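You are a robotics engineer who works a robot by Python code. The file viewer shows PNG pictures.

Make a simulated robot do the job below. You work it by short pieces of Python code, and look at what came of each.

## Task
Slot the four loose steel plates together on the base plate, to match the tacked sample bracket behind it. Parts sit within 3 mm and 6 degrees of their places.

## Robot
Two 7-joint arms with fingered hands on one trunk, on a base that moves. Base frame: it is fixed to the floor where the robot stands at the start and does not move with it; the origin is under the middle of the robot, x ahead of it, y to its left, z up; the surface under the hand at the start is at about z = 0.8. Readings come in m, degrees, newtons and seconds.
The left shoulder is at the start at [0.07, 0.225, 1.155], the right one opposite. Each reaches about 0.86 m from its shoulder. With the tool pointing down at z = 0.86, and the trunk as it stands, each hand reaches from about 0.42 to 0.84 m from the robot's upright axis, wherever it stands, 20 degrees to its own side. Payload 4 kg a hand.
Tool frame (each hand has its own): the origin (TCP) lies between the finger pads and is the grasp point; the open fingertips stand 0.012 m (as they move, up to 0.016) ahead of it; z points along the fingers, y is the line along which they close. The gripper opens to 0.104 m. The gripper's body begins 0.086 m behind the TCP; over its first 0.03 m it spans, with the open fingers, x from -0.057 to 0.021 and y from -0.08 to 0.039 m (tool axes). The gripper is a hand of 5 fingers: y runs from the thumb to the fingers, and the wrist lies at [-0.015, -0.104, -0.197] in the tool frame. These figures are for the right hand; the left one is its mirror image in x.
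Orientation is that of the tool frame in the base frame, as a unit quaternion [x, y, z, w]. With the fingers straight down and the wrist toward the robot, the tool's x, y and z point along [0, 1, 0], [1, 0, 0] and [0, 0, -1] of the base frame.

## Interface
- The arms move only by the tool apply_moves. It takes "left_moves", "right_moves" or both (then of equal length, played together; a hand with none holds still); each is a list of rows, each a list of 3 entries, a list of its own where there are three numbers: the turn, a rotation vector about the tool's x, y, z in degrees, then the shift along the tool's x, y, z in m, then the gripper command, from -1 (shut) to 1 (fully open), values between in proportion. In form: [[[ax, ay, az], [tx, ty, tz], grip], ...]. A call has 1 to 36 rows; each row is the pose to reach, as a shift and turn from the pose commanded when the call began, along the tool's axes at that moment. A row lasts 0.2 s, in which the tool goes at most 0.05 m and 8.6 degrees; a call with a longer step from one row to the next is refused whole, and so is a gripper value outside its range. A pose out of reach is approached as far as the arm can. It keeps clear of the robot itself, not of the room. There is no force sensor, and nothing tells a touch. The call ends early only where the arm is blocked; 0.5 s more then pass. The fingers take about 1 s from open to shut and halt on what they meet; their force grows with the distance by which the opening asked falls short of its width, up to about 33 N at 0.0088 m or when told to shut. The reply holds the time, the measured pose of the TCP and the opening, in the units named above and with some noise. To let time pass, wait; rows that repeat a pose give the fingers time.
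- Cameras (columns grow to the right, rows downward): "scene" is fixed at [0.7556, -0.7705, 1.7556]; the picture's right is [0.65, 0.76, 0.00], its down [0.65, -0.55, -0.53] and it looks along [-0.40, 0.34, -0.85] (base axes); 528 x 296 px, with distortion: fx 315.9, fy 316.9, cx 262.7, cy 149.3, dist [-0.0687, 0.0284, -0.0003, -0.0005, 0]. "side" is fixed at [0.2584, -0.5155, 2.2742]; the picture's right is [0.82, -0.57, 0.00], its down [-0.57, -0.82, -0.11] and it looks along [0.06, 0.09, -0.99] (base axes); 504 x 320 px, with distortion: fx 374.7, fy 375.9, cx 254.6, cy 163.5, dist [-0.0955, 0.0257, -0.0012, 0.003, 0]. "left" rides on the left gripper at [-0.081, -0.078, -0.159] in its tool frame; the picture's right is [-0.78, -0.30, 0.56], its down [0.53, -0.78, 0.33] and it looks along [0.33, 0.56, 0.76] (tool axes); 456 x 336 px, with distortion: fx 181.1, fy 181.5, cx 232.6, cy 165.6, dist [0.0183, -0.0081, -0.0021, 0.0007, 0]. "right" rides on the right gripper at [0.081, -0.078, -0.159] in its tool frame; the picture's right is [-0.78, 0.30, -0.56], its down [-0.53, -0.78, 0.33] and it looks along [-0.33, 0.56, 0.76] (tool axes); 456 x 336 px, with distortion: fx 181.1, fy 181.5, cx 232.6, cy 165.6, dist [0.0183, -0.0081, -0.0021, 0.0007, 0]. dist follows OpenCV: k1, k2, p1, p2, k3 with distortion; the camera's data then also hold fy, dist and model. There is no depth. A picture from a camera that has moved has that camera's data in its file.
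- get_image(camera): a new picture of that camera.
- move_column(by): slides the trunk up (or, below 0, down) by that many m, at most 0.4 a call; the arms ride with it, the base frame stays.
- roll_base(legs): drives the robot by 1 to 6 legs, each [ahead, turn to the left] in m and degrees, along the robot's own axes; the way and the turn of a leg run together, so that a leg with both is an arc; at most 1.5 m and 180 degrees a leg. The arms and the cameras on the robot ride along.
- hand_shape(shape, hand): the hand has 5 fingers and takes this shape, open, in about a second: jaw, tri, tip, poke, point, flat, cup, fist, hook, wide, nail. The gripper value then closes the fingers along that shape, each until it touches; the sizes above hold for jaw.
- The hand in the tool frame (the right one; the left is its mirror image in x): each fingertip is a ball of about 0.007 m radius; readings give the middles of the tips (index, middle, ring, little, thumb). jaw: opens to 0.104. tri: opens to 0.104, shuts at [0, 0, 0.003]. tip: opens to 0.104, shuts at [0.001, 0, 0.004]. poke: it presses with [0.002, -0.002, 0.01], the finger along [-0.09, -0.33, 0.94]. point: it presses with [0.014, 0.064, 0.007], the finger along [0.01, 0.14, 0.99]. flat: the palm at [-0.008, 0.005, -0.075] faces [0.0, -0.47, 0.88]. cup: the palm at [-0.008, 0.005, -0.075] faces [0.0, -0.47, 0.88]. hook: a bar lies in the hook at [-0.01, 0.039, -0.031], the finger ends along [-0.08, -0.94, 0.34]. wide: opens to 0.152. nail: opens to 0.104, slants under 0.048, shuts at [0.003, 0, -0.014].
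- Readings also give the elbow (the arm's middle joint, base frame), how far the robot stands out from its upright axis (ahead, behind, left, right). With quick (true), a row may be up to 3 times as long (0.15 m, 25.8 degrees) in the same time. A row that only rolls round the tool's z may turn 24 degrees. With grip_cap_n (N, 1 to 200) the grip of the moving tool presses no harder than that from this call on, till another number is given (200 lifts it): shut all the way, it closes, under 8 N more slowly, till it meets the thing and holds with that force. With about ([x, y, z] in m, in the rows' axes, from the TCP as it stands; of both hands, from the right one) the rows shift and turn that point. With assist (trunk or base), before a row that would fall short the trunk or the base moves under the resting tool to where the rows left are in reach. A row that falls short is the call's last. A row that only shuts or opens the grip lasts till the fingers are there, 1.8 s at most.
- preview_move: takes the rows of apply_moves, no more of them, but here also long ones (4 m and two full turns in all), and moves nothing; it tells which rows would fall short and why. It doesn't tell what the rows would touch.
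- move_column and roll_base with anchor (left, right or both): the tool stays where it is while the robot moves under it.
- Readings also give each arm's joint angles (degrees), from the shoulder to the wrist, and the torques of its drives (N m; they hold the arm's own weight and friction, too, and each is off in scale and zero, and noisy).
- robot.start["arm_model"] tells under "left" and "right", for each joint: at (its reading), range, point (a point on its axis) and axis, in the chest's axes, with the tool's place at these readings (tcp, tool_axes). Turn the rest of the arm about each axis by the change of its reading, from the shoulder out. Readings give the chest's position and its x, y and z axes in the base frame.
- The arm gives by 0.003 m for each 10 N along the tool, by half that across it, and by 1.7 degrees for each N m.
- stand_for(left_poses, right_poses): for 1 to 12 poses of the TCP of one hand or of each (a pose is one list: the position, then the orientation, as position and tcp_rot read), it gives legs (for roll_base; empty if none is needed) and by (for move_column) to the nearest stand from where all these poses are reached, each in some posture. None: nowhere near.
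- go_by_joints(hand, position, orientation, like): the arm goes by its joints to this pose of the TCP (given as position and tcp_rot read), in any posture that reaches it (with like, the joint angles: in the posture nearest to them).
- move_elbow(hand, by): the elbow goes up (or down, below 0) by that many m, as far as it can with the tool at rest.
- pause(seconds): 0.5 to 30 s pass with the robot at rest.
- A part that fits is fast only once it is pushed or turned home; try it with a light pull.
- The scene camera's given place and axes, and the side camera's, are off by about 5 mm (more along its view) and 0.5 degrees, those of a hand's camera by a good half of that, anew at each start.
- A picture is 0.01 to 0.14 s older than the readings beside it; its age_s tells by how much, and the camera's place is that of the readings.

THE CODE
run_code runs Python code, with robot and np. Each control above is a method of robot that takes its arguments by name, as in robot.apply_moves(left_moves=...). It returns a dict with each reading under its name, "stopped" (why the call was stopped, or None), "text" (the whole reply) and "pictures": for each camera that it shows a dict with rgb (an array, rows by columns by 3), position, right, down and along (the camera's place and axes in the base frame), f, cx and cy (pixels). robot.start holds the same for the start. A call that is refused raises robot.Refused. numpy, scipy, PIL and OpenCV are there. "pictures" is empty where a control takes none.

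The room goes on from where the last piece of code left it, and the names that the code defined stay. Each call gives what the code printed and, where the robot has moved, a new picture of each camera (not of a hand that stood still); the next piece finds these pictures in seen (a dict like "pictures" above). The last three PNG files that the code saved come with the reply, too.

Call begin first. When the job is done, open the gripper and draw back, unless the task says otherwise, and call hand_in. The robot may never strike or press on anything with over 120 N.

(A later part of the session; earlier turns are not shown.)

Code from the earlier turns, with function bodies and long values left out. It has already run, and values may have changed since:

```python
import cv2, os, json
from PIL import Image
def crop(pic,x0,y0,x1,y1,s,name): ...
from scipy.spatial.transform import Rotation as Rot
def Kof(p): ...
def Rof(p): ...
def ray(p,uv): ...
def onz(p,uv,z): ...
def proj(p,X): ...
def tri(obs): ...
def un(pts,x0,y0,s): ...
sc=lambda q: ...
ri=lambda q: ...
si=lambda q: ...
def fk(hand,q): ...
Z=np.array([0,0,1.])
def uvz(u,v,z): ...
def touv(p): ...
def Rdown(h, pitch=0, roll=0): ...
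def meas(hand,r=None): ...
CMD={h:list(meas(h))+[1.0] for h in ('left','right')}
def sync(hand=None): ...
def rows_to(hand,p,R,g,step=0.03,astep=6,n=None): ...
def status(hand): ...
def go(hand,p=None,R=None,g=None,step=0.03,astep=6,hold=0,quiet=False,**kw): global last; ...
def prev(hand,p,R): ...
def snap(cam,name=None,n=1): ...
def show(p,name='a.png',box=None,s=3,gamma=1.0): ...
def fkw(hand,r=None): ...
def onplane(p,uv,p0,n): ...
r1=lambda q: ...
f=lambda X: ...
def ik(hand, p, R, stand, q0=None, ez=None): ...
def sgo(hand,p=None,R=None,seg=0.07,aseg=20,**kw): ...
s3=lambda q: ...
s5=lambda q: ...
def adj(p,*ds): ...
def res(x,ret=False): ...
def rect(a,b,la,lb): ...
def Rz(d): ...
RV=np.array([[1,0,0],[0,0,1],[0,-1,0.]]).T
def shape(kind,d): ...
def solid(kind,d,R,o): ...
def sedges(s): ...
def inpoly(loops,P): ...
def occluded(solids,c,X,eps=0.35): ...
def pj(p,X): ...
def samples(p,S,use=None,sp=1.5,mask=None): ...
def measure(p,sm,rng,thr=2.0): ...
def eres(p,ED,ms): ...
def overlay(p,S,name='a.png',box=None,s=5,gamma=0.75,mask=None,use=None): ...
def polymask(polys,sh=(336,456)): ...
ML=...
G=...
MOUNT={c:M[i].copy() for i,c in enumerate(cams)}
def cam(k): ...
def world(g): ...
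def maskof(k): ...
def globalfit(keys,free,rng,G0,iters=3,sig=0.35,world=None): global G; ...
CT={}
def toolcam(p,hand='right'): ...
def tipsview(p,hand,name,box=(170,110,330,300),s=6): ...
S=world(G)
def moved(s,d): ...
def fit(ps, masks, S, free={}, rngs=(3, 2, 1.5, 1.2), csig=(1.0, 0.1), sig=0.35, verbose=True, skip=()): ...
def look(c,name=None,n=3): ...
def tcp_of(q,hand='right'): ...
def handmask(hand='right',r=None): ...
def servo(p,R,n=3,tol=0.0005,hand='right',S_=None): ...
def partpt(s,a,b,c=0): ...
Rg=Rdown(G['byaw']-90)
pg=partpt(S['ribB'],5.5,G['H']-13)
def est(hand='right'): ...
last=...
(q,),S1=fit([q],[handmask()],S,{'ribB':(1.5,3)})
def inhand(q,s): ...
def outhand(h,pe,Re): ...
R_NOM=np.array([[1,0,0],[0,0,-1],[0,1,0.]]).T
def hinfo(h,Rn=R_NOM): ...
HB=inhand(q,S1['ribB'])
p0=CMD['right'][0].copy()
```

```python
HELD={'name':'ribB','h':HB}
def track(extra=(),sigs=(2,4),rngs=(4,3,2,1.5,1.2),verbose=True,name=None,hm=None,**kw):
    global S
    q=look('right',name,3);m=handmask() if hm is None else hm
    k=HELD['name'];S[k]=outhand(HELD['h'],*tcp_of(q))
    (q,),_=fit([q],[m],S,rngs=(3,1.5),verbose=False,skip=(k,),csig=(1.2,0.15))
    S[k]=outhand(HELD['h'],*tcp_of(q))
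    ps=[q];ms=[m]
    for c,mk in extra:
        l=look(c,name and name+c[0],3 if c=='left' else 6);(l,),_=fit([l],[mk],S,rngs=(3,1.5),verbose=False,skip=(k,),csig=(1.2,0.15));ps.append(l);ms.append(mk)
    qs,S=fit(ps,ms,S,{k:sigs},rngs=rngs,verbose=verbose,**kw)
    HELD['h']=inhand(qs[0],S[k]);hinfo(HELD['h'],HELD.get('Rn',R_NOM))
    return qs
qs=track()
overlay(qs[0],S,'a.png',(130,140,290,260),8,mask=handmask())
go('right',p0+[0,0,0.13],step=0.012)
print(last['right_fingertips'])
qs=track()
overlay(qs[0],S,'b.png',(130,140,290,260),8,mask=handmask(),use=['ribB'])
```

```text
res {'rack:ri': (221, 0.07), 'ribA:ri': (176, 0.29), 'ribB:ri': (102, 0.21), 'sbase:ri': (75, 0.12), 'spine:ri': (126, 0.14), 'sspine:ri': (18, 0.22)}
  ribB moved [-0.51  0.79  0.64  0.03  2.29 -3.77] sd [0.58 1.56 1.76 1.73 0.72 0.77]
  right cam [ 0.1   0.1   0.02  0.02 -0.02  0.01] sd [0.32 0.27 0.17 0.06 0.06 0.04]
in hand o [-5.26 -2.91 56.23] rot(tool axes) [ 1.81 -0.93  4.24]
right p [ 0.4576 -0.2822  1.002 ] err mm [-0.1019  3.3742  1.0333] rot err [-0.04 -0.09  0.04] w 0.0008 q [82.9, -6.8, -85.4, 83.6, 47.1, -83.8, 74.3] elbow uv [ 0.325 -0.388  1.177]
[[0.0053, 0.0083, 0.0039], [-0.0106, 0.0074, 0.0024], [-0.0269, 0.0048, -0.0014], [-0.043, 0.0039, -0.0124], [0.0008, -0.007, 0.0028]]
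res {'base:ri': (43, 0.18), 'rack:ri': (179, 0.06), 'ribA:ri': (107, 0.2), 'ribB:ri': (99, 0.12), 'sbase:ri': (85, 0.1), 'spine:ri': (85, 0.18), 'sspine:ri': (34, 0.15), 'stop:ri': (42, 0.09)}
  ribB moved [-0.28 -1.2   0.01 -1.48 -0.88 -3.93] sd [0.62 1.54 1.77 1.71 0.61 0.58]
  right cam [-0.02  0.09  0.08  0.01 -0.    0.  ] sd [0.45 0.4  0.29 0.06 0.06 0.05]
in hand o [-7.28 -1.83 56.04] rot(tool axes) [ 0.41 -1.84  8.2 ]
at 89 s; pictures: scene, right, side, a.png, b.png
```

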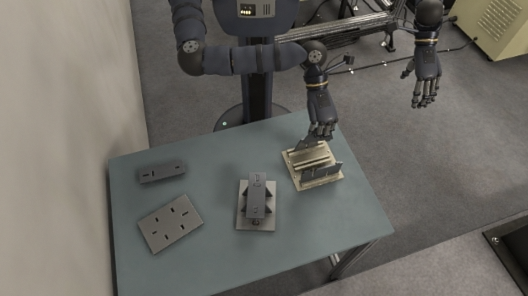

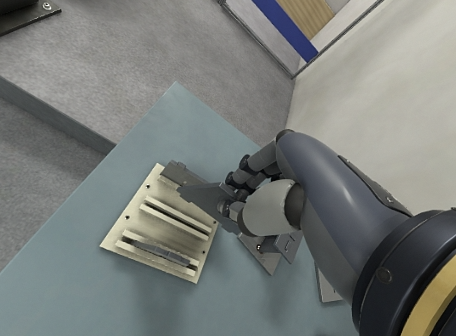

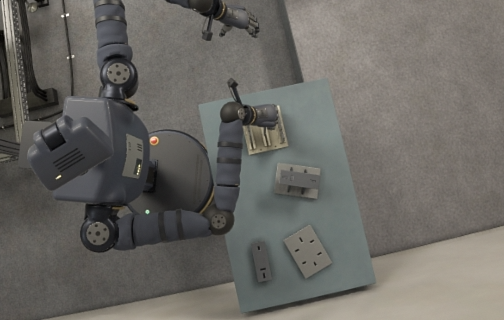

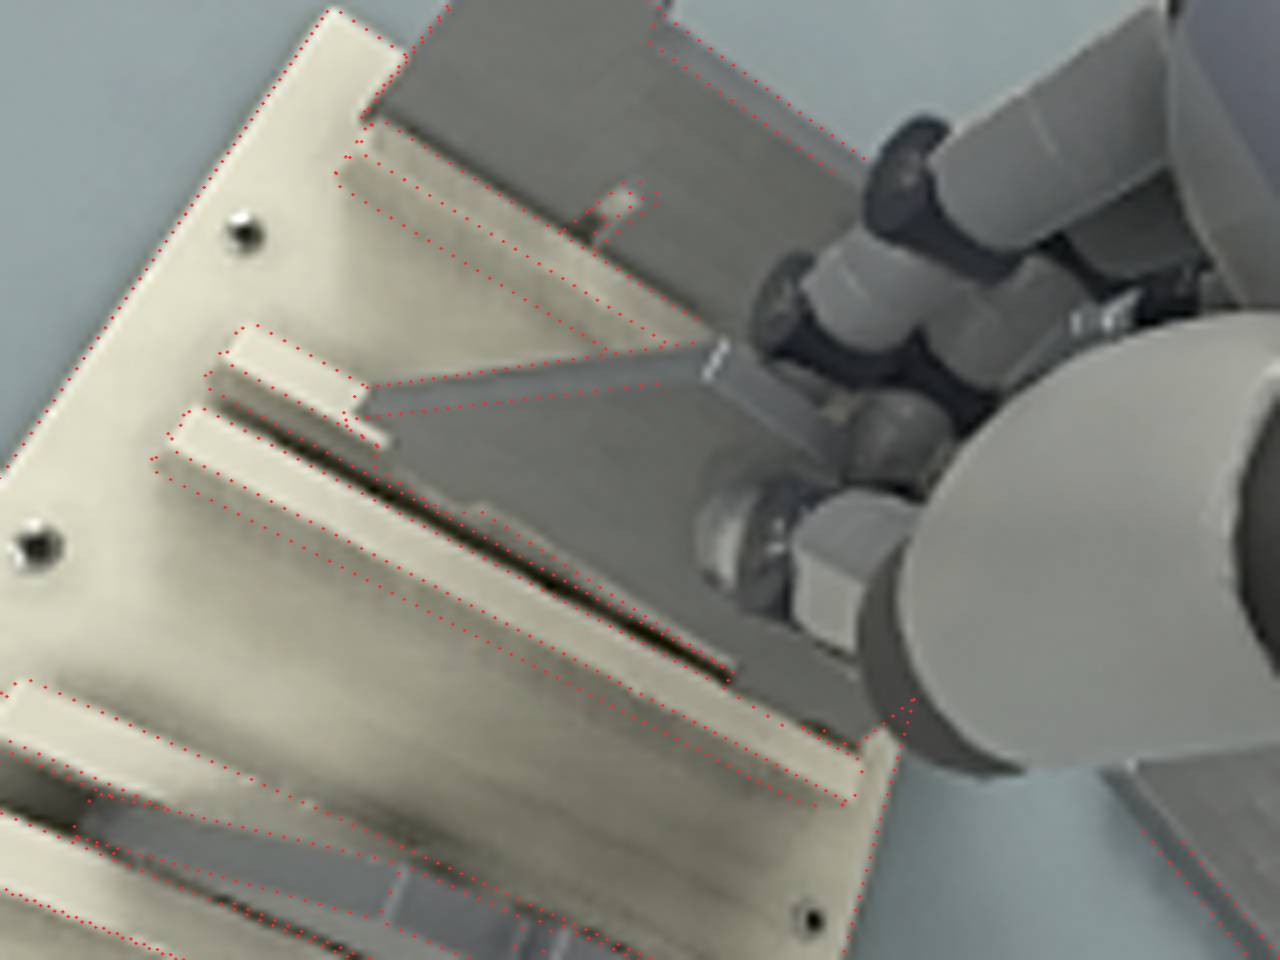

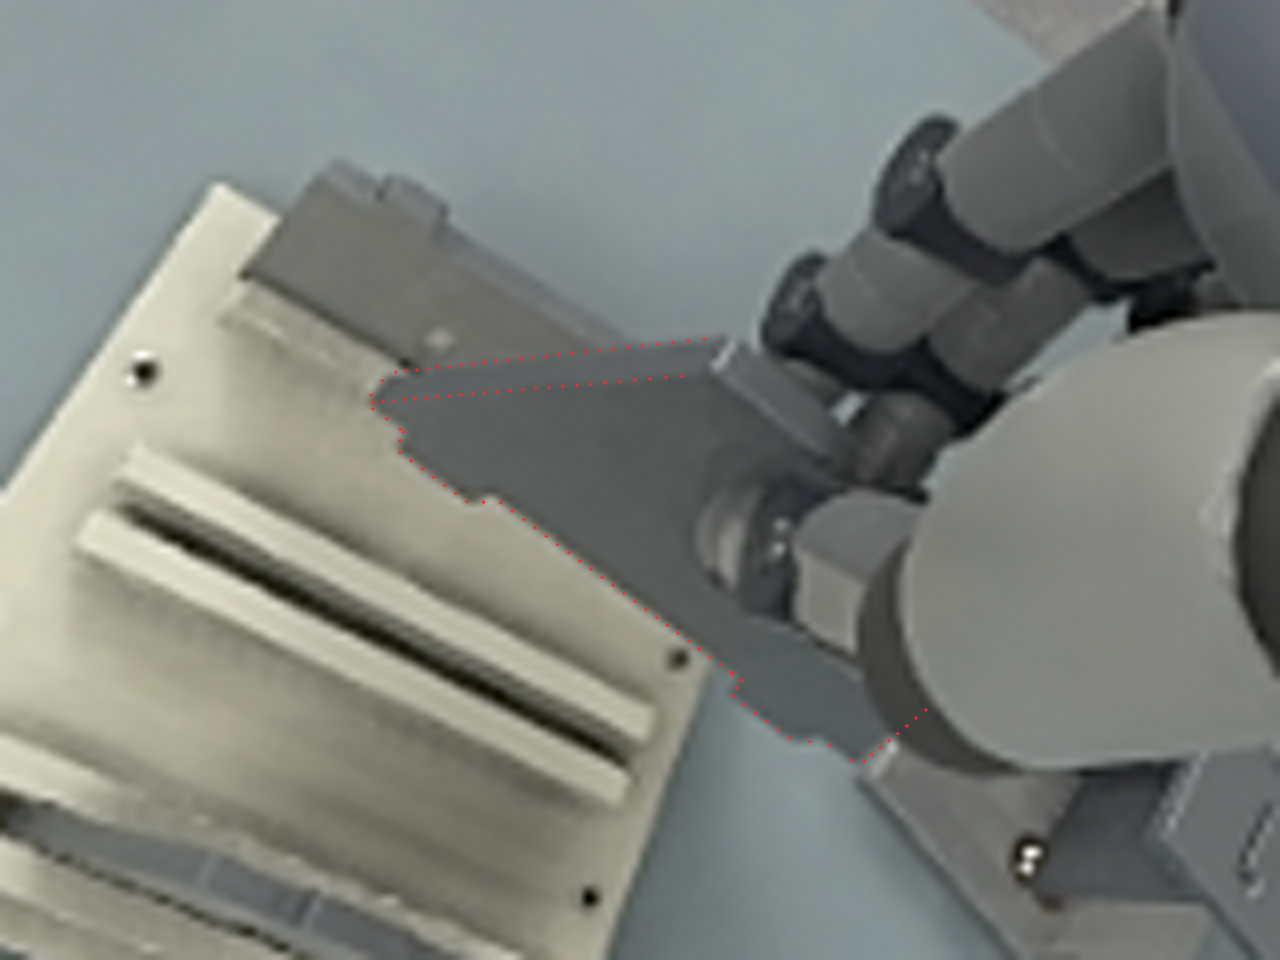

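```python
RB=S['base']['R'];OB=np.array([G['Bx'],G['By'],G['Bz']])
TARGET={'ribB':(RB@Rz(-90)@RV,OB+RB[:,0]*25.0),'spine':(RB@RV,OB),'ribA':(RB@Rz(-90)@RV,OB-RB[:,0]*29.85)}
def tool_for(k,dz,h=None):
    h=h or HELD['h'];Rt,ot=TARGET[k];R=Rt@h['R'].T;return (ot+Z*dz-R@h['o'])*1e-3,R
def perr(k,s=None):
    s=s or S[k];Rt,ot=TARGET[k];o=RB.T@(s['o']-ot);rv=RB.T@Rot.from_matrix(s['R']@Rt.T).as_rotvec(degrees=True)
    out='%s off target (base axes) o %s rot %s'%(k,o.round(2),rv.round(2))
    tabs={'spine':[(52,-8),(-53.6,-8),(25,0)],'ribA':[(34,-8),(-34,-8),(0,0)],'ribB':[(34,-8),(-34,-8),(0,70)]}.get(k,[])
    for a,b in tabs:
        x=np.array([a,b,0.]);out+='\n   pt(%g,%g) %s'%(a,b,(RB.T@(s['o']+s['R']@x-ot-Rt@x)).round(2))
    print(out);return o,rv
p,R=tool_for('ribB',120)
ok=sgo('right',[0.38,-0.55,1.0],Rdown(-50),step=0.02,astep=4,seg=0.1)
if ok: ok=sgo('right',p,R,step=0.02,astep=4,seg=0.1)
print(last['right_fingertips'])
qs=track();perr('ribB')
overlay(qs[0],S,'a.png',(110,110,310,280),7,mask=handmask())
ch=last['chest position'];stand=(ch[0],ch[1],-39.1,ch[2])
for pos,h,pi in [(uvz(0.66,-0.30,0.97),-110,0),(uvz(0.70,-0.33,0.97),-110,20),(uvz(0.70,-0.35,0.96),-100,30),(uvz(0.72,-0.38,0.96),-90,35)]:
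    qq,e,el=ik('left',pos,Rdown(h,pi),stand,last['left_joint angles']);Rr=Rdown(h,pi)
    print(qq.round(0),round(e,2),el.round(2),'cam',touv(pos+Rr@CT['left'][0]).round(3))
```

```text
right p [ 0.3796 -0.5497  1.002 ] err mm [-0.4  0.3  2. ] rot err [ 0.04 -0.11  0.13] w 0.0002 q [81.7, 24.4, -82.2, 93.1, 46.4, -87.0, 78.3] elbow uv [ 0.265 -0.552  1.172]
right p [ 0.3264 -0.7513  0.9876] err mm [-2.1391  0.4618  0.5608] rot err [-0.09  0.1   0.07] w 0.0001 q [79.9, 30.3, -79.2, 70.6, 42.4, -88.6, 87.4] elbow uv [ 0.243 -0.576  1.17 ]
[[0.0046, 0.0073, 0.0039], [-0.0111, 0.006, 0.0032], [-0.0288, 0.0053, -0.0003], [-0.043, 0.0039, -0.0124], [-0.0014, -0.008, 0.002]]
res {'base:ri': (343, 0.07), 'ribB:ri': (107, 0.11), 'sB:ri': (24, 0.18), 'sbase:ri': (117, 0.21), 'top:ri': (219, 0.09)}
  ribB moved [-0.89  0.14 -1.07  0.15 -1.66  0.89] sd [1.24 0.98 1.57 1.04 1.36 0.59]
  right cam [ 0.04 -0.08  0.04 -0.01 -0.01 -0.  ] sd [0.51 0.45 0.31 0.07 0.07 0.06]
in hand o [-6.6  -2.06 57.26] rot(tool axes) [ 0.58 -0.17  7.31]
ribB off target (base axes) o [  0.04   1.37 117.52] rot [-1.71 -0.24  0.8 ]
   pt(34,-8) [  0.55   1.15 118.54]
   pt(-34,-8) [ -0.39   1.12 116.51]
   pt(0,70) [ -0.26   3.46 117.49]
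[ 70.   2. -41.  41.  66. -76. -47.] 0.0 [ 0.42 -0.01  1.12] cam [ 0.574 -0.229  1.125]
[ 73.  -7.  -3.  16.  55. -68. -76.] 0.0 [ 0.42 -0.05  1.14] cam [ 0.611 -0.21   1.09 ]
[ 60.   1. -28.  40.  80. -52. -62.] 0.0 [ 0.4  -0.01  1.07] cam [ 0.587 -0.229  1.056]
[ 58.  -3. -28.  38.  77. -38. -59.] 0.0 [ 0.39 -0.02  1.06] cam [ 0.584 -0.274  1.043]
at 97 s; pictures: scene, right, side, a.png
```

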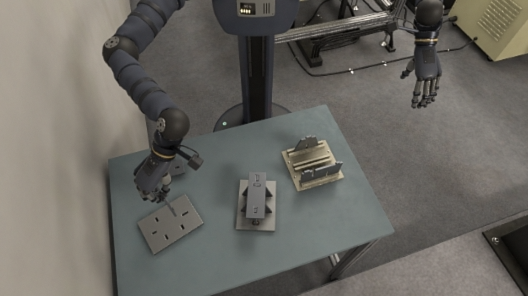

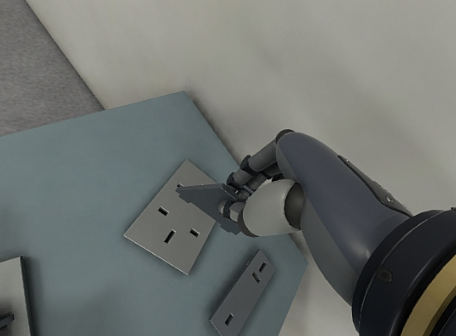

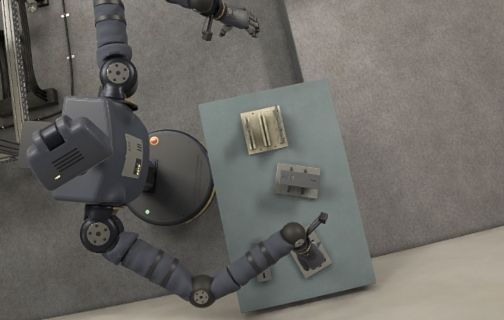

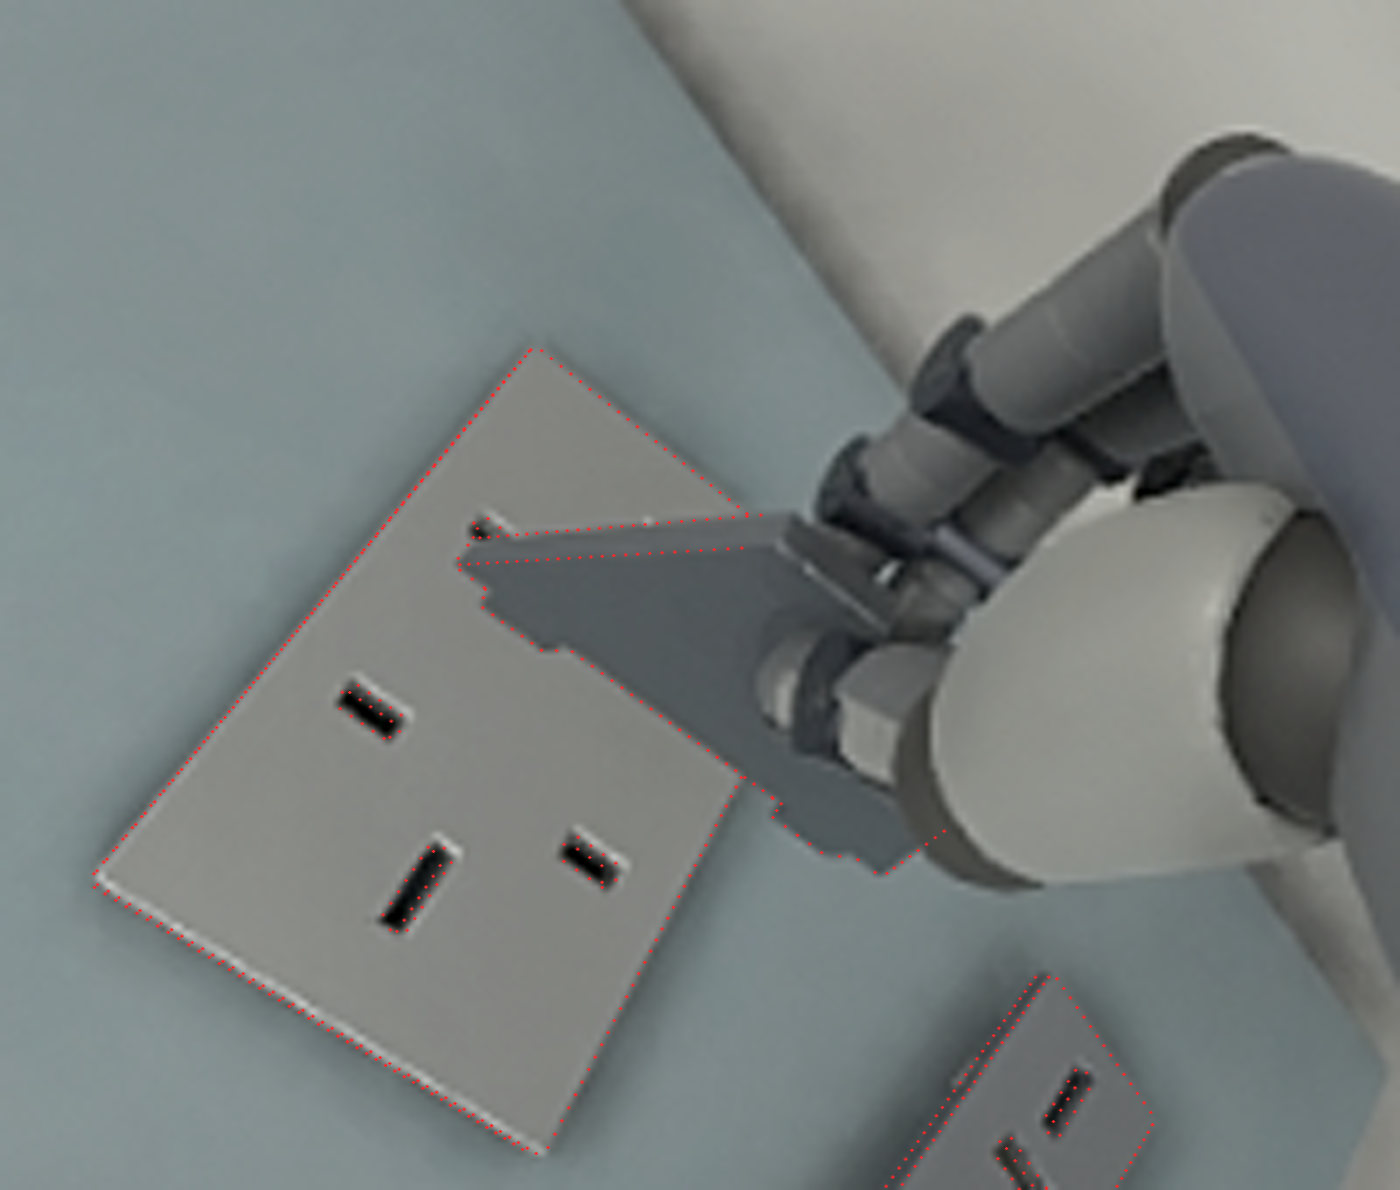

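```python
LV=(uvz(0.70,-0.33,0.955),Rdown(-85,35))
ok=sgo('left',uvz(0.60,-0.05,1.05),Rdown(-55,15),seg=0.12)
if ok: ok=sgo('left',LV[0]+[0,0,0.04],LV[1],seg=0.1)
if ok: ok=sgo('left',*LV)
show(look('left'),'a.png')
```

```text
left p [ 0.5276 -0.286   1.0496] err mm [-1.1985  1.8752 -0.4   ] rot err [-0.02 -0.1  -0.02] w 0.1036 q [74.2, 65.5, -72.3, 118.9, 51.5, -55.2, 45.4] elbow uv [0.339 0.319 1.184]
left p [ 0.5051 -0.5867  0.9964] err mm [-2.2018 -2.2816  1.4   ] rot err [-0.05 -0.12 -0.04] w 0.1036 q [76.2, 22.3, -87.8, 65.3, 93.8, -10.2, -14.9] elbow uv [0.437 0.098 1.146]
left p [ 0.5068 -0.5839  0.9542] err mm [-0.5018  0.5184 -0.8   ] rot err [-0.06  0.1  -0.11] w 0.1036 q [68.6, 21.0, -80.9, 62.3, 98.5, -10.9, -27.9] elbow uv [0.426 0.096 1.107]
at 107 s; pictures: scene, left, side, a.png
```

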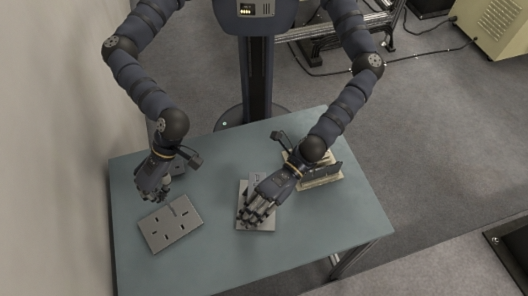

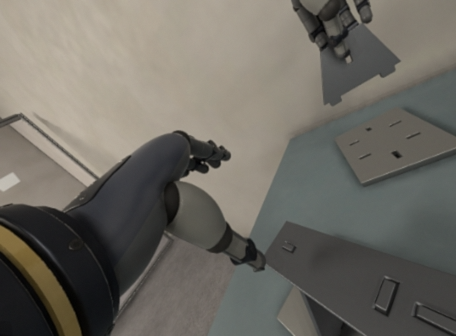

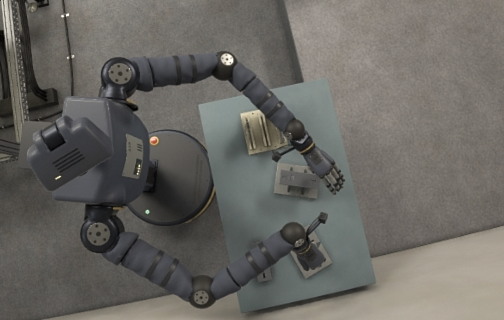

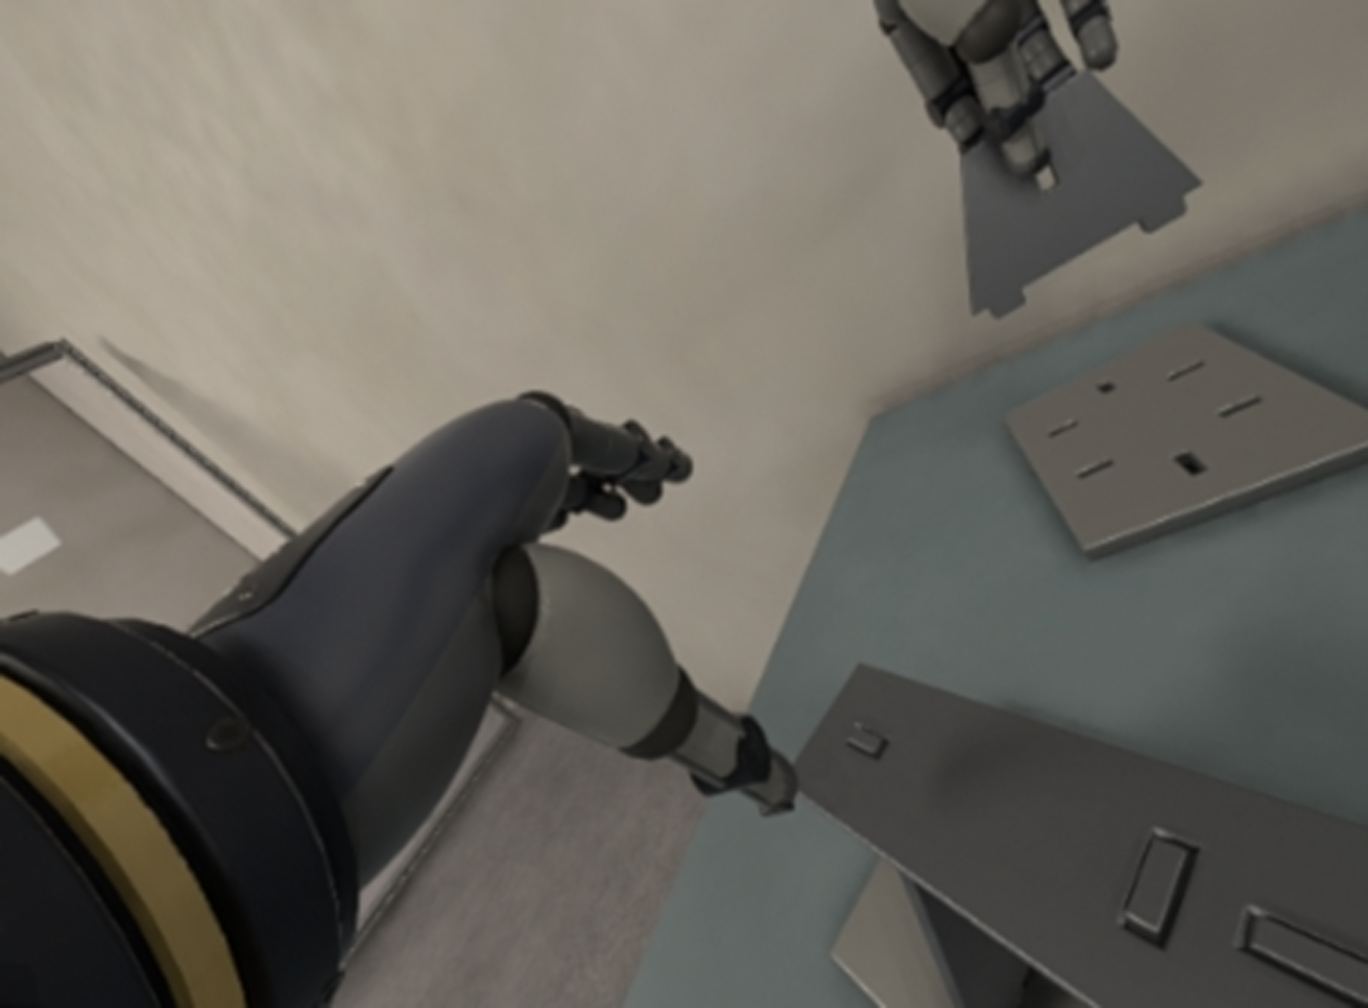

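```python
def armmask(c,hand='right'):
    p=adj(seen[c] if False else LASTP[c],MOUNT[c]);h,w=p['rgb'].shape[:2];m=np.zeros((h,w),np.uint8)
    pt,Rt=meas(hand);caps=[];A=np.array
    tips=A(last[hand+'_fingertips'])
    for i in range(4):
        t=tips[i]
        if t[2]<-0.04: continue
        a=t+[0,0.012,-0.02];b=A([t[0],t[1]*0.6+0.025,-0.05]);k=A([t[0]*0.9,0.02,-0.09]);caps+=[(t,a,0.0095),(a,b,0.011),(b,k,0.013)]
    t=tips[4];a=t+[0,-0.012,-0.022];caps+=[(t,a,0.0105),(a,A([0,t[1]*0.5-0.03,-0.06]),0.016),(A([0,t[1]*0.5-0.03,-0.06]),A([-0.005,-0.045,-0.1]),0.026)]
    wr=A([-0.015,-0.104,-0.197]);caps+=[(A([-0.015,-0.02,-0.115]),wr,0.05),(A([0.081,-0.078,-0.165]),wr,0.026),(wr,Rt.T@(A(last[hand+'_elbow'])-pt),0.06)]
    for a,b,r in caps:
        for s in np.linspace(0,1,8):
            X=pt+Rt@(a+(b-a)*s);d=(X-p['position'])@p['along']
            if d<0.05: continue
            u=pj(p,X[None]*1e3)[0];x=np.linalg.norm(X-p['position'])/d
            if np.abs(u).max()<2000: cv2.circle(m,(int(round(u[0])),int(round(u[1]))),int(r/d*p['f']*x**0.5+1.5),1,-1)
    return m>0
LASTP={}
def track(extra=('left','scene'),sigs=(2,4),rngs=(3,2,1.5,1.2),verbose=True,name=None,hm=None,also={},**kw):
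    global S
    q=look('right',name,3);m=handmask() if hm is None else hm
    k=HELD['name'];S[k]=outhand(HELD['h'],*tcp_of(q))
    (q,),_=fit([q],[m],S,rngs=(3,1.5),verbose=False,skip=(k,),csig=(1.2,0.15))
    S[k]=outhand(HELD['h'],*tcp_of(q))
    ps=[q];ms=[m]
    for c in extra:
        LASTP[c]=snap(c,name and name+c[0],3 if c=='left' else 6);l=adj(LASTP[c],MOUNT[c]);mk=armmask(c)
        if c=='left':
            mk|=ML;(l,),_=fit([l],[mk],S,rngs=(3,1.5),verbose=False,skip=(k,),csig=(1.2,0.15))
        else: mk[:,:120]=True;mk[:,230:]=True
        ps.append(l);ms.append(mk)
    qs,S=fit(ps,ms,S,{k:sigs,**also},rngs=rngs,verbose=verbose,**kw)
    HELD['h']=inhand(qs[0],S[k]);hinfo(HELD['h'],HELD.get('Rn',R_NOM));HELD['q']=qs;HELD['m']=ms
    return qs
def views(name='a.png',dots=True,use=None):
    qs,ms=HELD['q'],HELD['m'];k=HELD['name'];ims=[]
    for q,m in zip(qs,ms):
        c=pj(q,(S[k]['o']+Z*20)[None])[0];hw={'right':70,'left':58,'scene':35,'side':35}[q['cam']];h,w=q['rgb'].shape[:2]
        x0=int(np.clip(c[0]-hw,0,w-2*hw));y0=int(np.clip(c[1]-hw,0,h-2*hw));s=int(round(700/(2*hw)))
        im=overlay(q,S,None,(x0,y0,x0+2*hw,y0+2*hw),s,mask=m,use=use if dots else ['none']);ims.append(cv2.resize(im,(700,700)))
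    Image.fromarray(np.hstack(ims)).save(name)
LV=(uvz(0.69,-0.34,0.955),Rdown(-93,35));go('left',*LV)
p,R=tool_for('ribB',28);go('right',p,R,step=0.015,astep=3,hold=1)
track();perr('ribB');views()
```

```text
left p [ 0.4939 -0.5887  0.9529] err mm [-0.2168  0.8325 -2.1   ] rot err [-0.06  0.05  0.1 ] w 0.1036 q [62.7, 16.6, -65.5, 55.8, 110.1, -25.0, -53.8] elbow uv [0.421 0.075 1.077]
right p [ 0.3287 -0.7495  0.8955] err mm [-0.7839  2.4732 -0.5796] rot err [-0.33  0.02  0.03] w 0.0 q [73.5, 26.4, -83.4, 63.3, 38.9, -81.5, 91.2] elbow uv [ 0.252 -0.559  1.137]
res {'base:le': (266, 0.18), 'base:ri': (428, 0.18), 'base:sc': (168, 0.15), 'ribB:le': (114, 0.22), 'ribB:ri': (104, 0.17), 'ribB:sc': (23, 0.24), 'sA:le': (53, 0.27), 'sB:le': (55, 0.13), 'sbase:le': (25, 0.05), 'sspine:le': (86, 0.66), 'stop:le': (363, 0.4), 'top:le': (1, 0.35), 'top:ri': (236, 0.16), 'top:sc': (18, 0.07)}
  ribB moved [ 0.92  0.31  1.09  0.46 -1.16  4.7 ] sd [0.58 0.63 0.45 0.6  0.59 0.41]
  right cam [-0.05 -0.35  0.03 -0.04  0.01 -0.01] sd [0.42 0.4  0.39 0.08 0.08 0.08]
  left cam [0.14 0.01 0.16 0.01 0.01 0.02] sd [0.24 0.23 0.2  0.05 0.05 0.05]
in hand o [-4.69 -2.47 56.34] rot(tool axes) [1.05 1.04 2.61]
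ribB off target (base axes) o [ 2.34 -1.8  28.77] rot [-1.13 -0.4   4.63]
   pt(34,-8) [ 5.14 -1.84 29.45]
   pt(-34,-8) [-0.34 -2.08 28.09]
   pt(0,70) [ 1.8  -0.44 28.75]
at 110 s; pictures: scene, right, left, side
```

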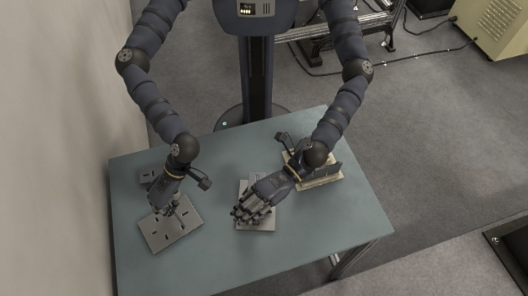

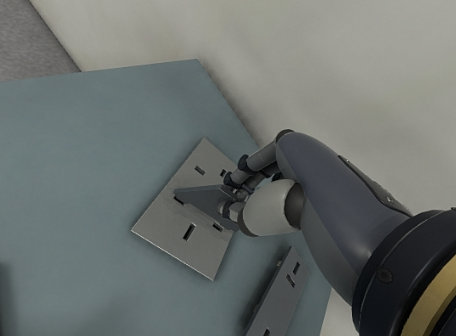

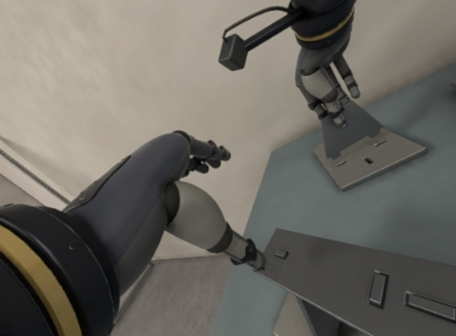

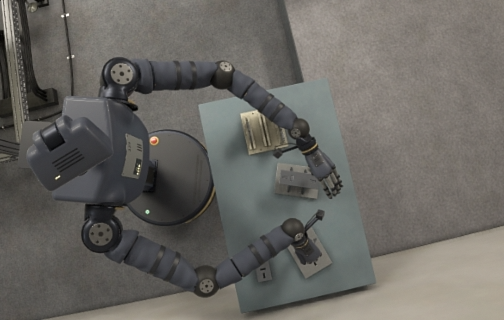

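```python
def views(name='a.png',dots=True,use=None,zoom=1.0,up=20):
    qs,ms=HELD['q'],HELD['m'];k=HELD['name'];ims=[];W=min(900,1900//len(qs))
    for q,m in zip(qs,ms):
        c=pj(q,(S[k]['o']+Z*up)[None])[0];hw=int({'right':66,'left':55,'scene':33,'side':33}[q['cam']]/zoom);h,w=q['rgb'].shape[:2]
        x0=int(np.clip(c[0]-hw,0,w-2*hw));y0=int(np.clip(c[1]-hw,0,h-2*hw));s=int(round(W/(2*hw)))
        im=overlay(q,S,None,(x0,y0,x0+2*hw,y0+2*hw),s,mask=m,use=use if dots else ['none']);ims.append(cv2.resize(im,(W,W)))
    Image.fromarray(np.hstack(ims)).save(name)
views()
print(last['right_fingertips'])
for i in range(5):
    last=robot.pause(seconds=1.0);print(last['time'],last['right_grip_width'],(np.array(last['right_fingertips'])*1e3)[[0,1,2,4]].tolist())
    track(verbose=False)
perr('ribB');views('b.png')
```

```text
[[0.0083, 0.0066, 0.0044], [-0.0103, 0.007, 0.0041], [-0.0282, 0.0058, -0.0006], [-0.043, 0.0039, -0.0124], [0.0003, -0.0078, 0.0031]]
110.8 0.0 [[8.3, 6.6, 4.4], [-10.3, 7.0, 4.1000000000000005], [-28.2, 5.8, -0.6], [0.3, -7.8, 3.1]]
in hand o [-4.31 -2.63 55.96] rot(tool axes) [0.9  1.11 2.56]
111.8 0.0 [[5.4, 6.8, 3.8], [-9.799999999999999, 6.3, 4.0], [-27.599999999999998, 5.5, -1.1], [0.3, -7.8, 3.1]]
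in hand o [-5.82 -2.45 55.69] rot(tool axes) [0.27 0.4  5.96]
112.8 0.0 [[6.6, 7.0, 4.1000000000000005], [-9.799999999999999, 6.3, 4.0], [-27.599999999999998, 5.5, -1.1], [0.3, -7.8, 3.1]]
in hand o [-4.88 -2.33 55.91] rot(tool axes) [0.5  1.12 3.82]
113.8 0.0 [[8.200000000000001, 7.1000000000000005, 4.3], [-9.799999999999999, 6.3, 4.0], [-27.2, 5.6, -1.0], [0.3, -7.8, 3.1]]
in hand o [-4.49 -2.43 55.84] rot(tool axes) [0.59 1.13 3.12]
114.8 0.0 [[8.200000000000001, 7.1000000000000005, 4.3], [-9.799999999999999, 6.3, 4.0], [-27.2, 5.6, -1.0], [0.3, -7.8, 3.1]]
in hand o [-4.41 -2.48 55.77] rot(tool axes) [0.51 1.08 3.13]
ribB off target (base axes) o [ 2.5  -1.54 28.91] rot [-1.16  0.25  4.16]
   pt(34,-8) [ 4.94 -1.61 29.6 ]
   pt(-34,-8) [ 0.   -1.8  28.23]
   pt(0,70) [ 2.75 -0.11 28.9 ]
at 115 s; pictures: scene, side, a.png, b.png
```

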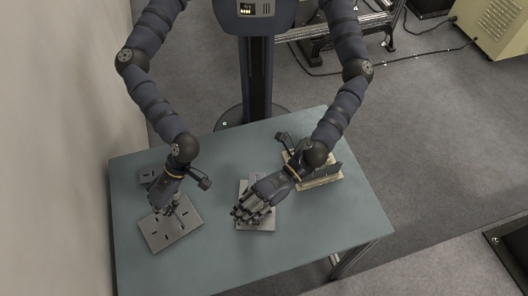

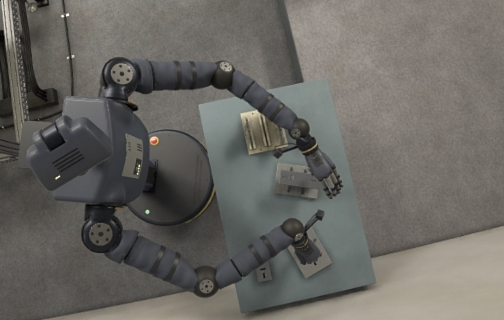

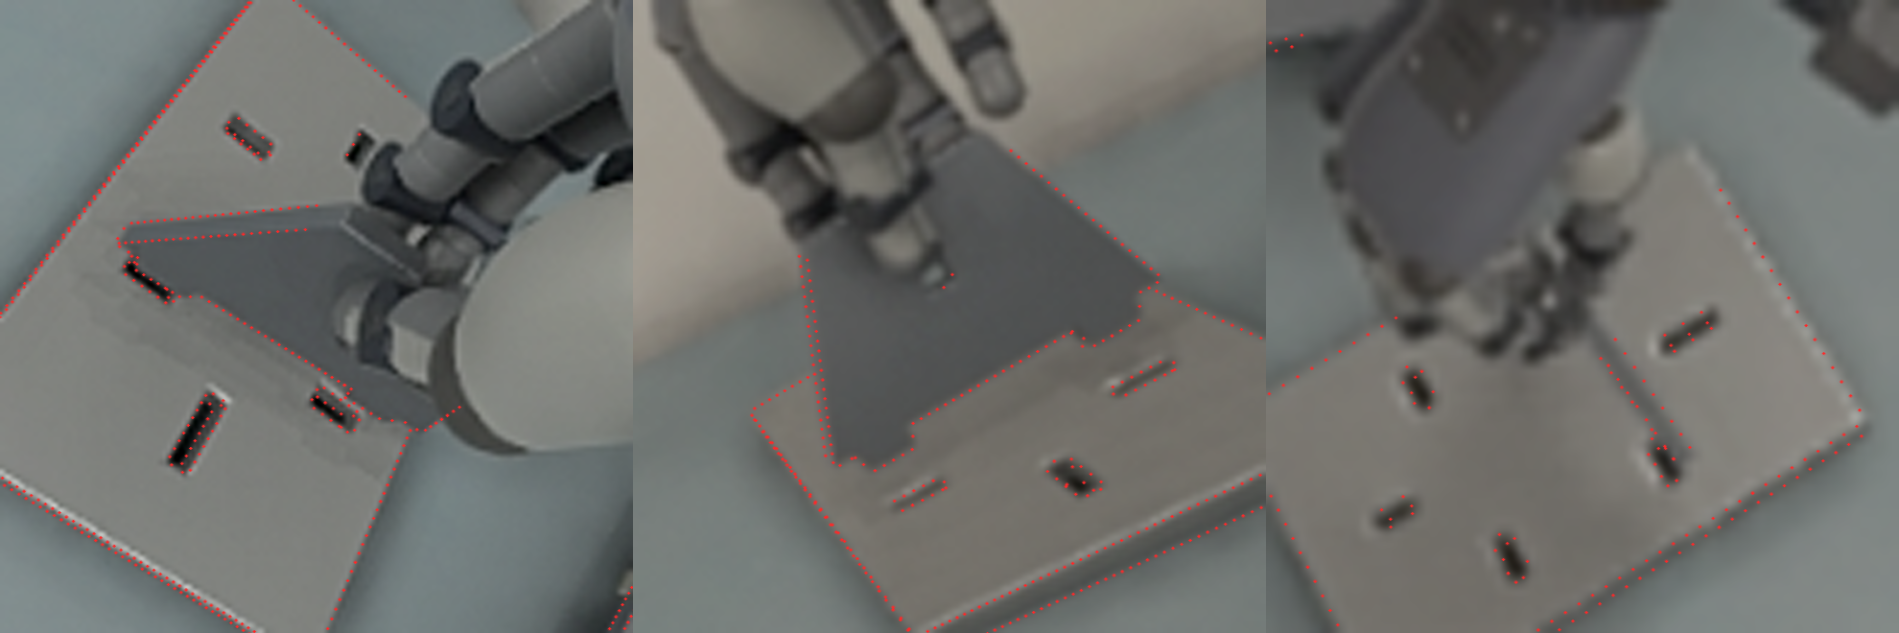

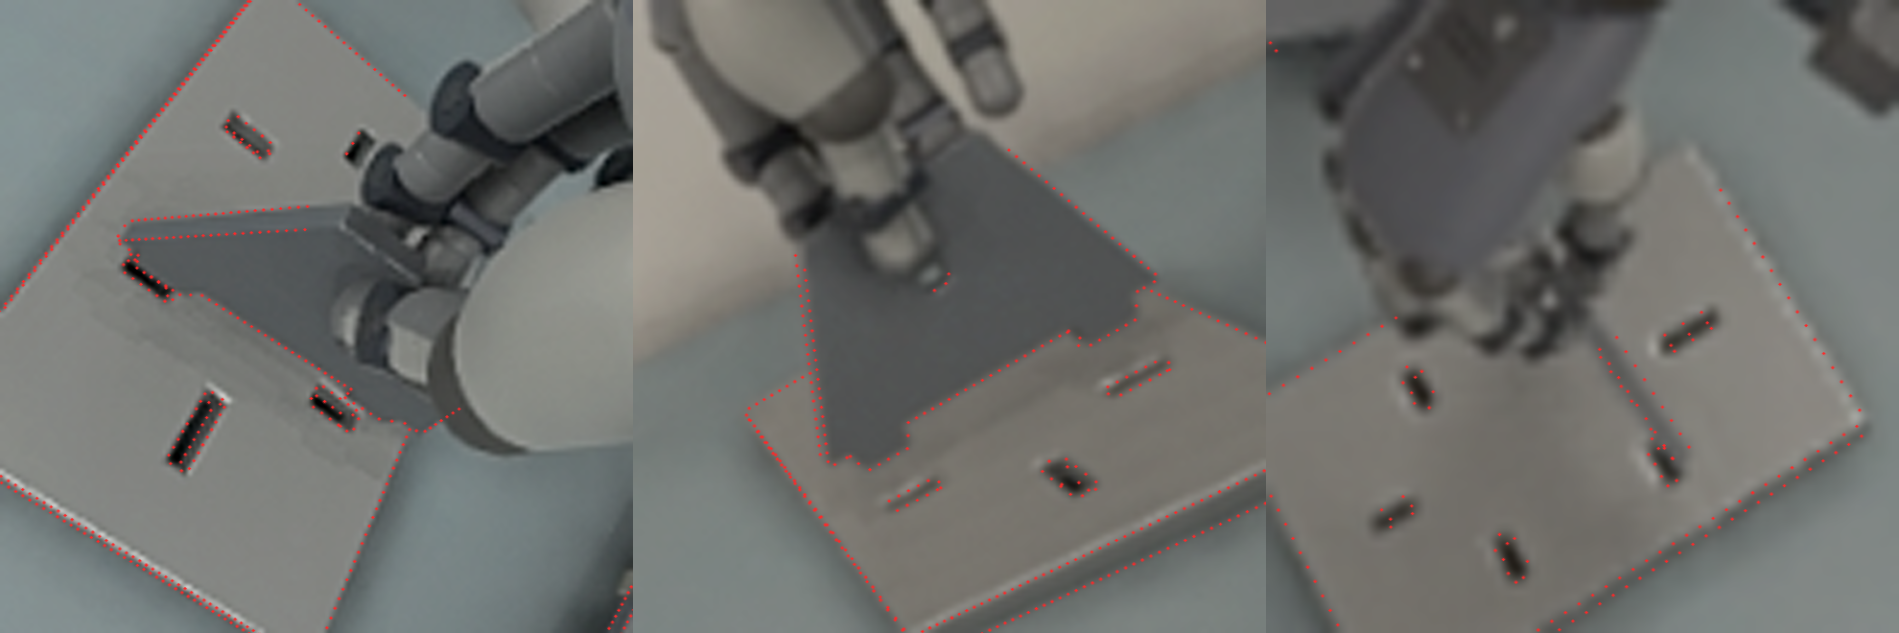

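```python
def tipline(): print(last['time'],last['right_grip_width'],' | '.join(' '.join('%5.1f'%(v*1e3) for v in t) for t in last['right_fingertips']))
for i in range(6): last=robot.pause(seconds=0.5);tipline()
go('right',hold=2,grip_cap_n=12,quiet=True);print('cap 12');tipline()
for i in range(10): last=robot.pause(seconds=0.5);tipline()
track(verbose=False);perr('ribB')
```

```text
115.3 0.0   5.1   7.8   5.1 |  -9.8   6.3   4.0 | -28.3   5.0  -1.0 | -43.0   3.9 -12.4 |   0.3  -7.8   3.1
115.8 0.0   6.2   6.5   5.0 |  -9.8   6.3   4.0 | -27.3   4.8  -1.1 | -43.0   3.9 -12.4 |   0.3  -7.8   3.1
116.3 0.0   6.2   6.5   5.0 |  -9.8   6.3   4.0 | -27.3   4.8  -1.1 | -43.0   3.9 -12.4 |   0.3  -7.8   3.1
116.8 0.0   6.2   6.5   5.0 |  -9.8   6.3   4.0 | -27.3   4.8  -1.1 | -43.0   3.9 -12.4 |   0.3  -7.8   3.1
117.4 0.0   6.2   6.5   5.0 |  -9.8   6.3   4.0 | -27.0   5.7  -1.2 | -43.0   3.9 -12.4 |   0.3  -7.8   3.1
117.9 0.0   7.1   7.0   4.6 |  -9.5   6.7   3.8 | -27.6   6.1  -0.7 | -43.0   3.9 -12.4 |   0.3  -7.8   3.1
cap 12
118.9 0.0003   6.2   5.9   4.5 | -10.8   6.1   3.2 | -28.5   5.5  -0.3 | -43.0   3.9 -12.4 |   0.7  -9.7   3.6
119.4 0.0002   6.8   6.9   3.4 | -10.8   6.1   3.2 | -27.2   5.2  -0.2 | -43.0   3.9 -12.4 |   1.5  -9.4   4.2
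119.9 0.0002   6.8   6.9   3.4 | -10.8   6.1   3.2 | -27.2   5.2  -0.2 | -43.0   3.9 -12.4 |   1.5  -9.4   4.2
120.4 0.0002   6.8   6.9   3.4 | -10.8   6.1   3.2 | -27.2   5.2  -0.2 | -43.0   3.9 -12.4 |   1.5  -9.4   4.2
120.9 0.0001   7.2   6.5   3.1 | -10.8   6.1   3.2 | -27.2   5.2  -0.2 | -43.0   3.9 -12.4 |   1.6  -9.9   3.8
121.4 0.0002   7.2   6.5   3.1 | -10.4   7.0   4.6 | -27.7   5.8   0.1 | -43.0   3.9 -12.4 |   1.0  -8.6   4.2
121.9 0.0002   7.2   6.5   3.1 | -10.4   7.0   4.6 | -27.7   5.8   0.1 | -43.0   3.9 -12.4 |   1.0  -8.6   4.2
122.4 0.0002   7.2   6.5   3.1 | -10.4   7.0   4.6 | -27.7   5.8   0.1 | -43.0   3.9 -12.4 |   1.0  -8.6   4.2
122.9 0.0002   7.2   6.5   3.1 | -10.4   7.0   4.6 | -27.7   5.8   0.1 | -43.0   3.9 -12.4 |   1.0  -8.6   4.2
123.5 0.0003   5.3   7.2   4.1 | -10.4   7.0   4.6 | -26.8   5.5  -0.6 | -43.0   3.9 -12.4 |   1.0  -8.6   4.2
124.0 0.0003   5.0   6.6   4.6 | -10.4   7.0   4.6 | -26.8   5.5  -0.6 | -43.0   3.9 -12.4 |  -0.6  -9.1   3.5
in hand o [-2.57 -0.86 56.12] rot(tool axes) [-1.05  2.47  5.13]
ribB off target (base axes) o [ 1.14 -3.55 28.58] rot [-2.66  1.72  2.16]
   pt(34,-8) [ 2.22 -3.87 30.15]
   pt(-34,-8) [-0.39 -3.99 27.03]
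   pt(0,70) [ 3.19 -0.26 28.47]
at 124 s; pictures: scene, side
```

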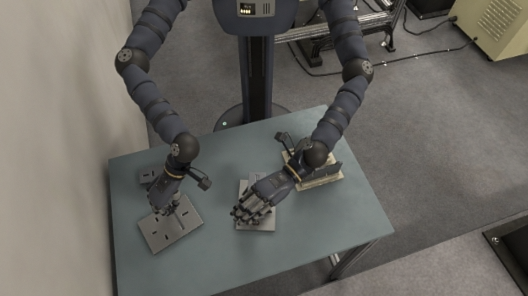

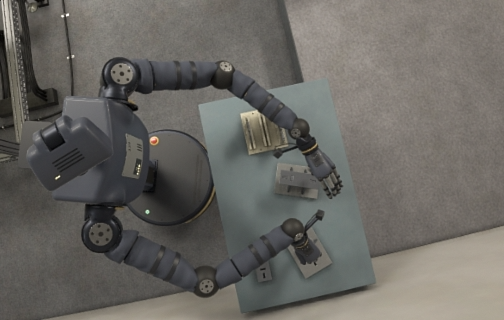

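```python
def corr(k,dz,off=(0,0),rot=(0,0,0),gain=1.0,rgain=(1,1,1),step=0.006,hold=1,piv=(0,-8,0)):
    s=S[k];Rt,ot=TARGET[k];piv=np.array(piv,float)
    Rd=Rot.from_rotvec(RB@np.array(rot,float),degrees=True).as_matrix()@Rt
    cd=ot+Rt@piv+Z*dz+RB@np.r_[off,0];c=s['o']+s['R']@piv
    rv=RB@(np.array(rgain)*(RB.T@Rot.from_matrix(Rd@s['R'].T).as_rotvec()));dR=Rot.from_rotvec(rv).as_matrix()
    d=(cd-c)*np.array([gain,gain,1])
    p=(c+d)*1e-3+dR@(CMD['right'][0]-c*1e-3)
    return go('right',p,dR@CMD['right'][1],step=step,astep=2,hold=hold,quiet=True)
for i in range(3):
    corr('ribB',12);track(verbose=False);perr('ribB')
views()
```

```text
in hand o [-2.66 -0.37 57.08] rot(tool axes) [-1.69  2.06  5.61]
ribB off target (base axes) o [-1.52  0.01 11.16] rot [ 0.3   0.42 -0.57]
   pt(34,-8) [-1.92  0.06 10.98]
   pt(-34,-8) [-1.24  0.05 11.34]
   pt(0,70) [-1.01 -0.36 11.16]
in hand o [-3.11  0.07 58.1 ] rot(tool axes) [-1.68  1.97  5.81]
ribB off target (base axes) o [-1.17  0.02 12.26] rot [ 0.04  0.04 -0.19]
   pt(34,-8) [-1.29  0.02 12.24]
   pt(-34,-8) [-1.06  0.02 12.29]
   pt(0,70) [-1.12 -0.03 12.26]
in hand o [-3.09 -0.11 58.41] rot(tool axes) [-1.43  1.88  5.71]
ribB off target (base axes) o [-0.1   0.14 11.54] rot [ 0.2  -0.23 -0.17]
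   pt(34,-8) [-0.17  0.17 11.42]
   pt(-34,-8) [ 0.03  0.17 11.66]
   pt(0,70) [-0.39 -0.11 11.54]
at 126 s; pictures: scene, right, side, a.png
```

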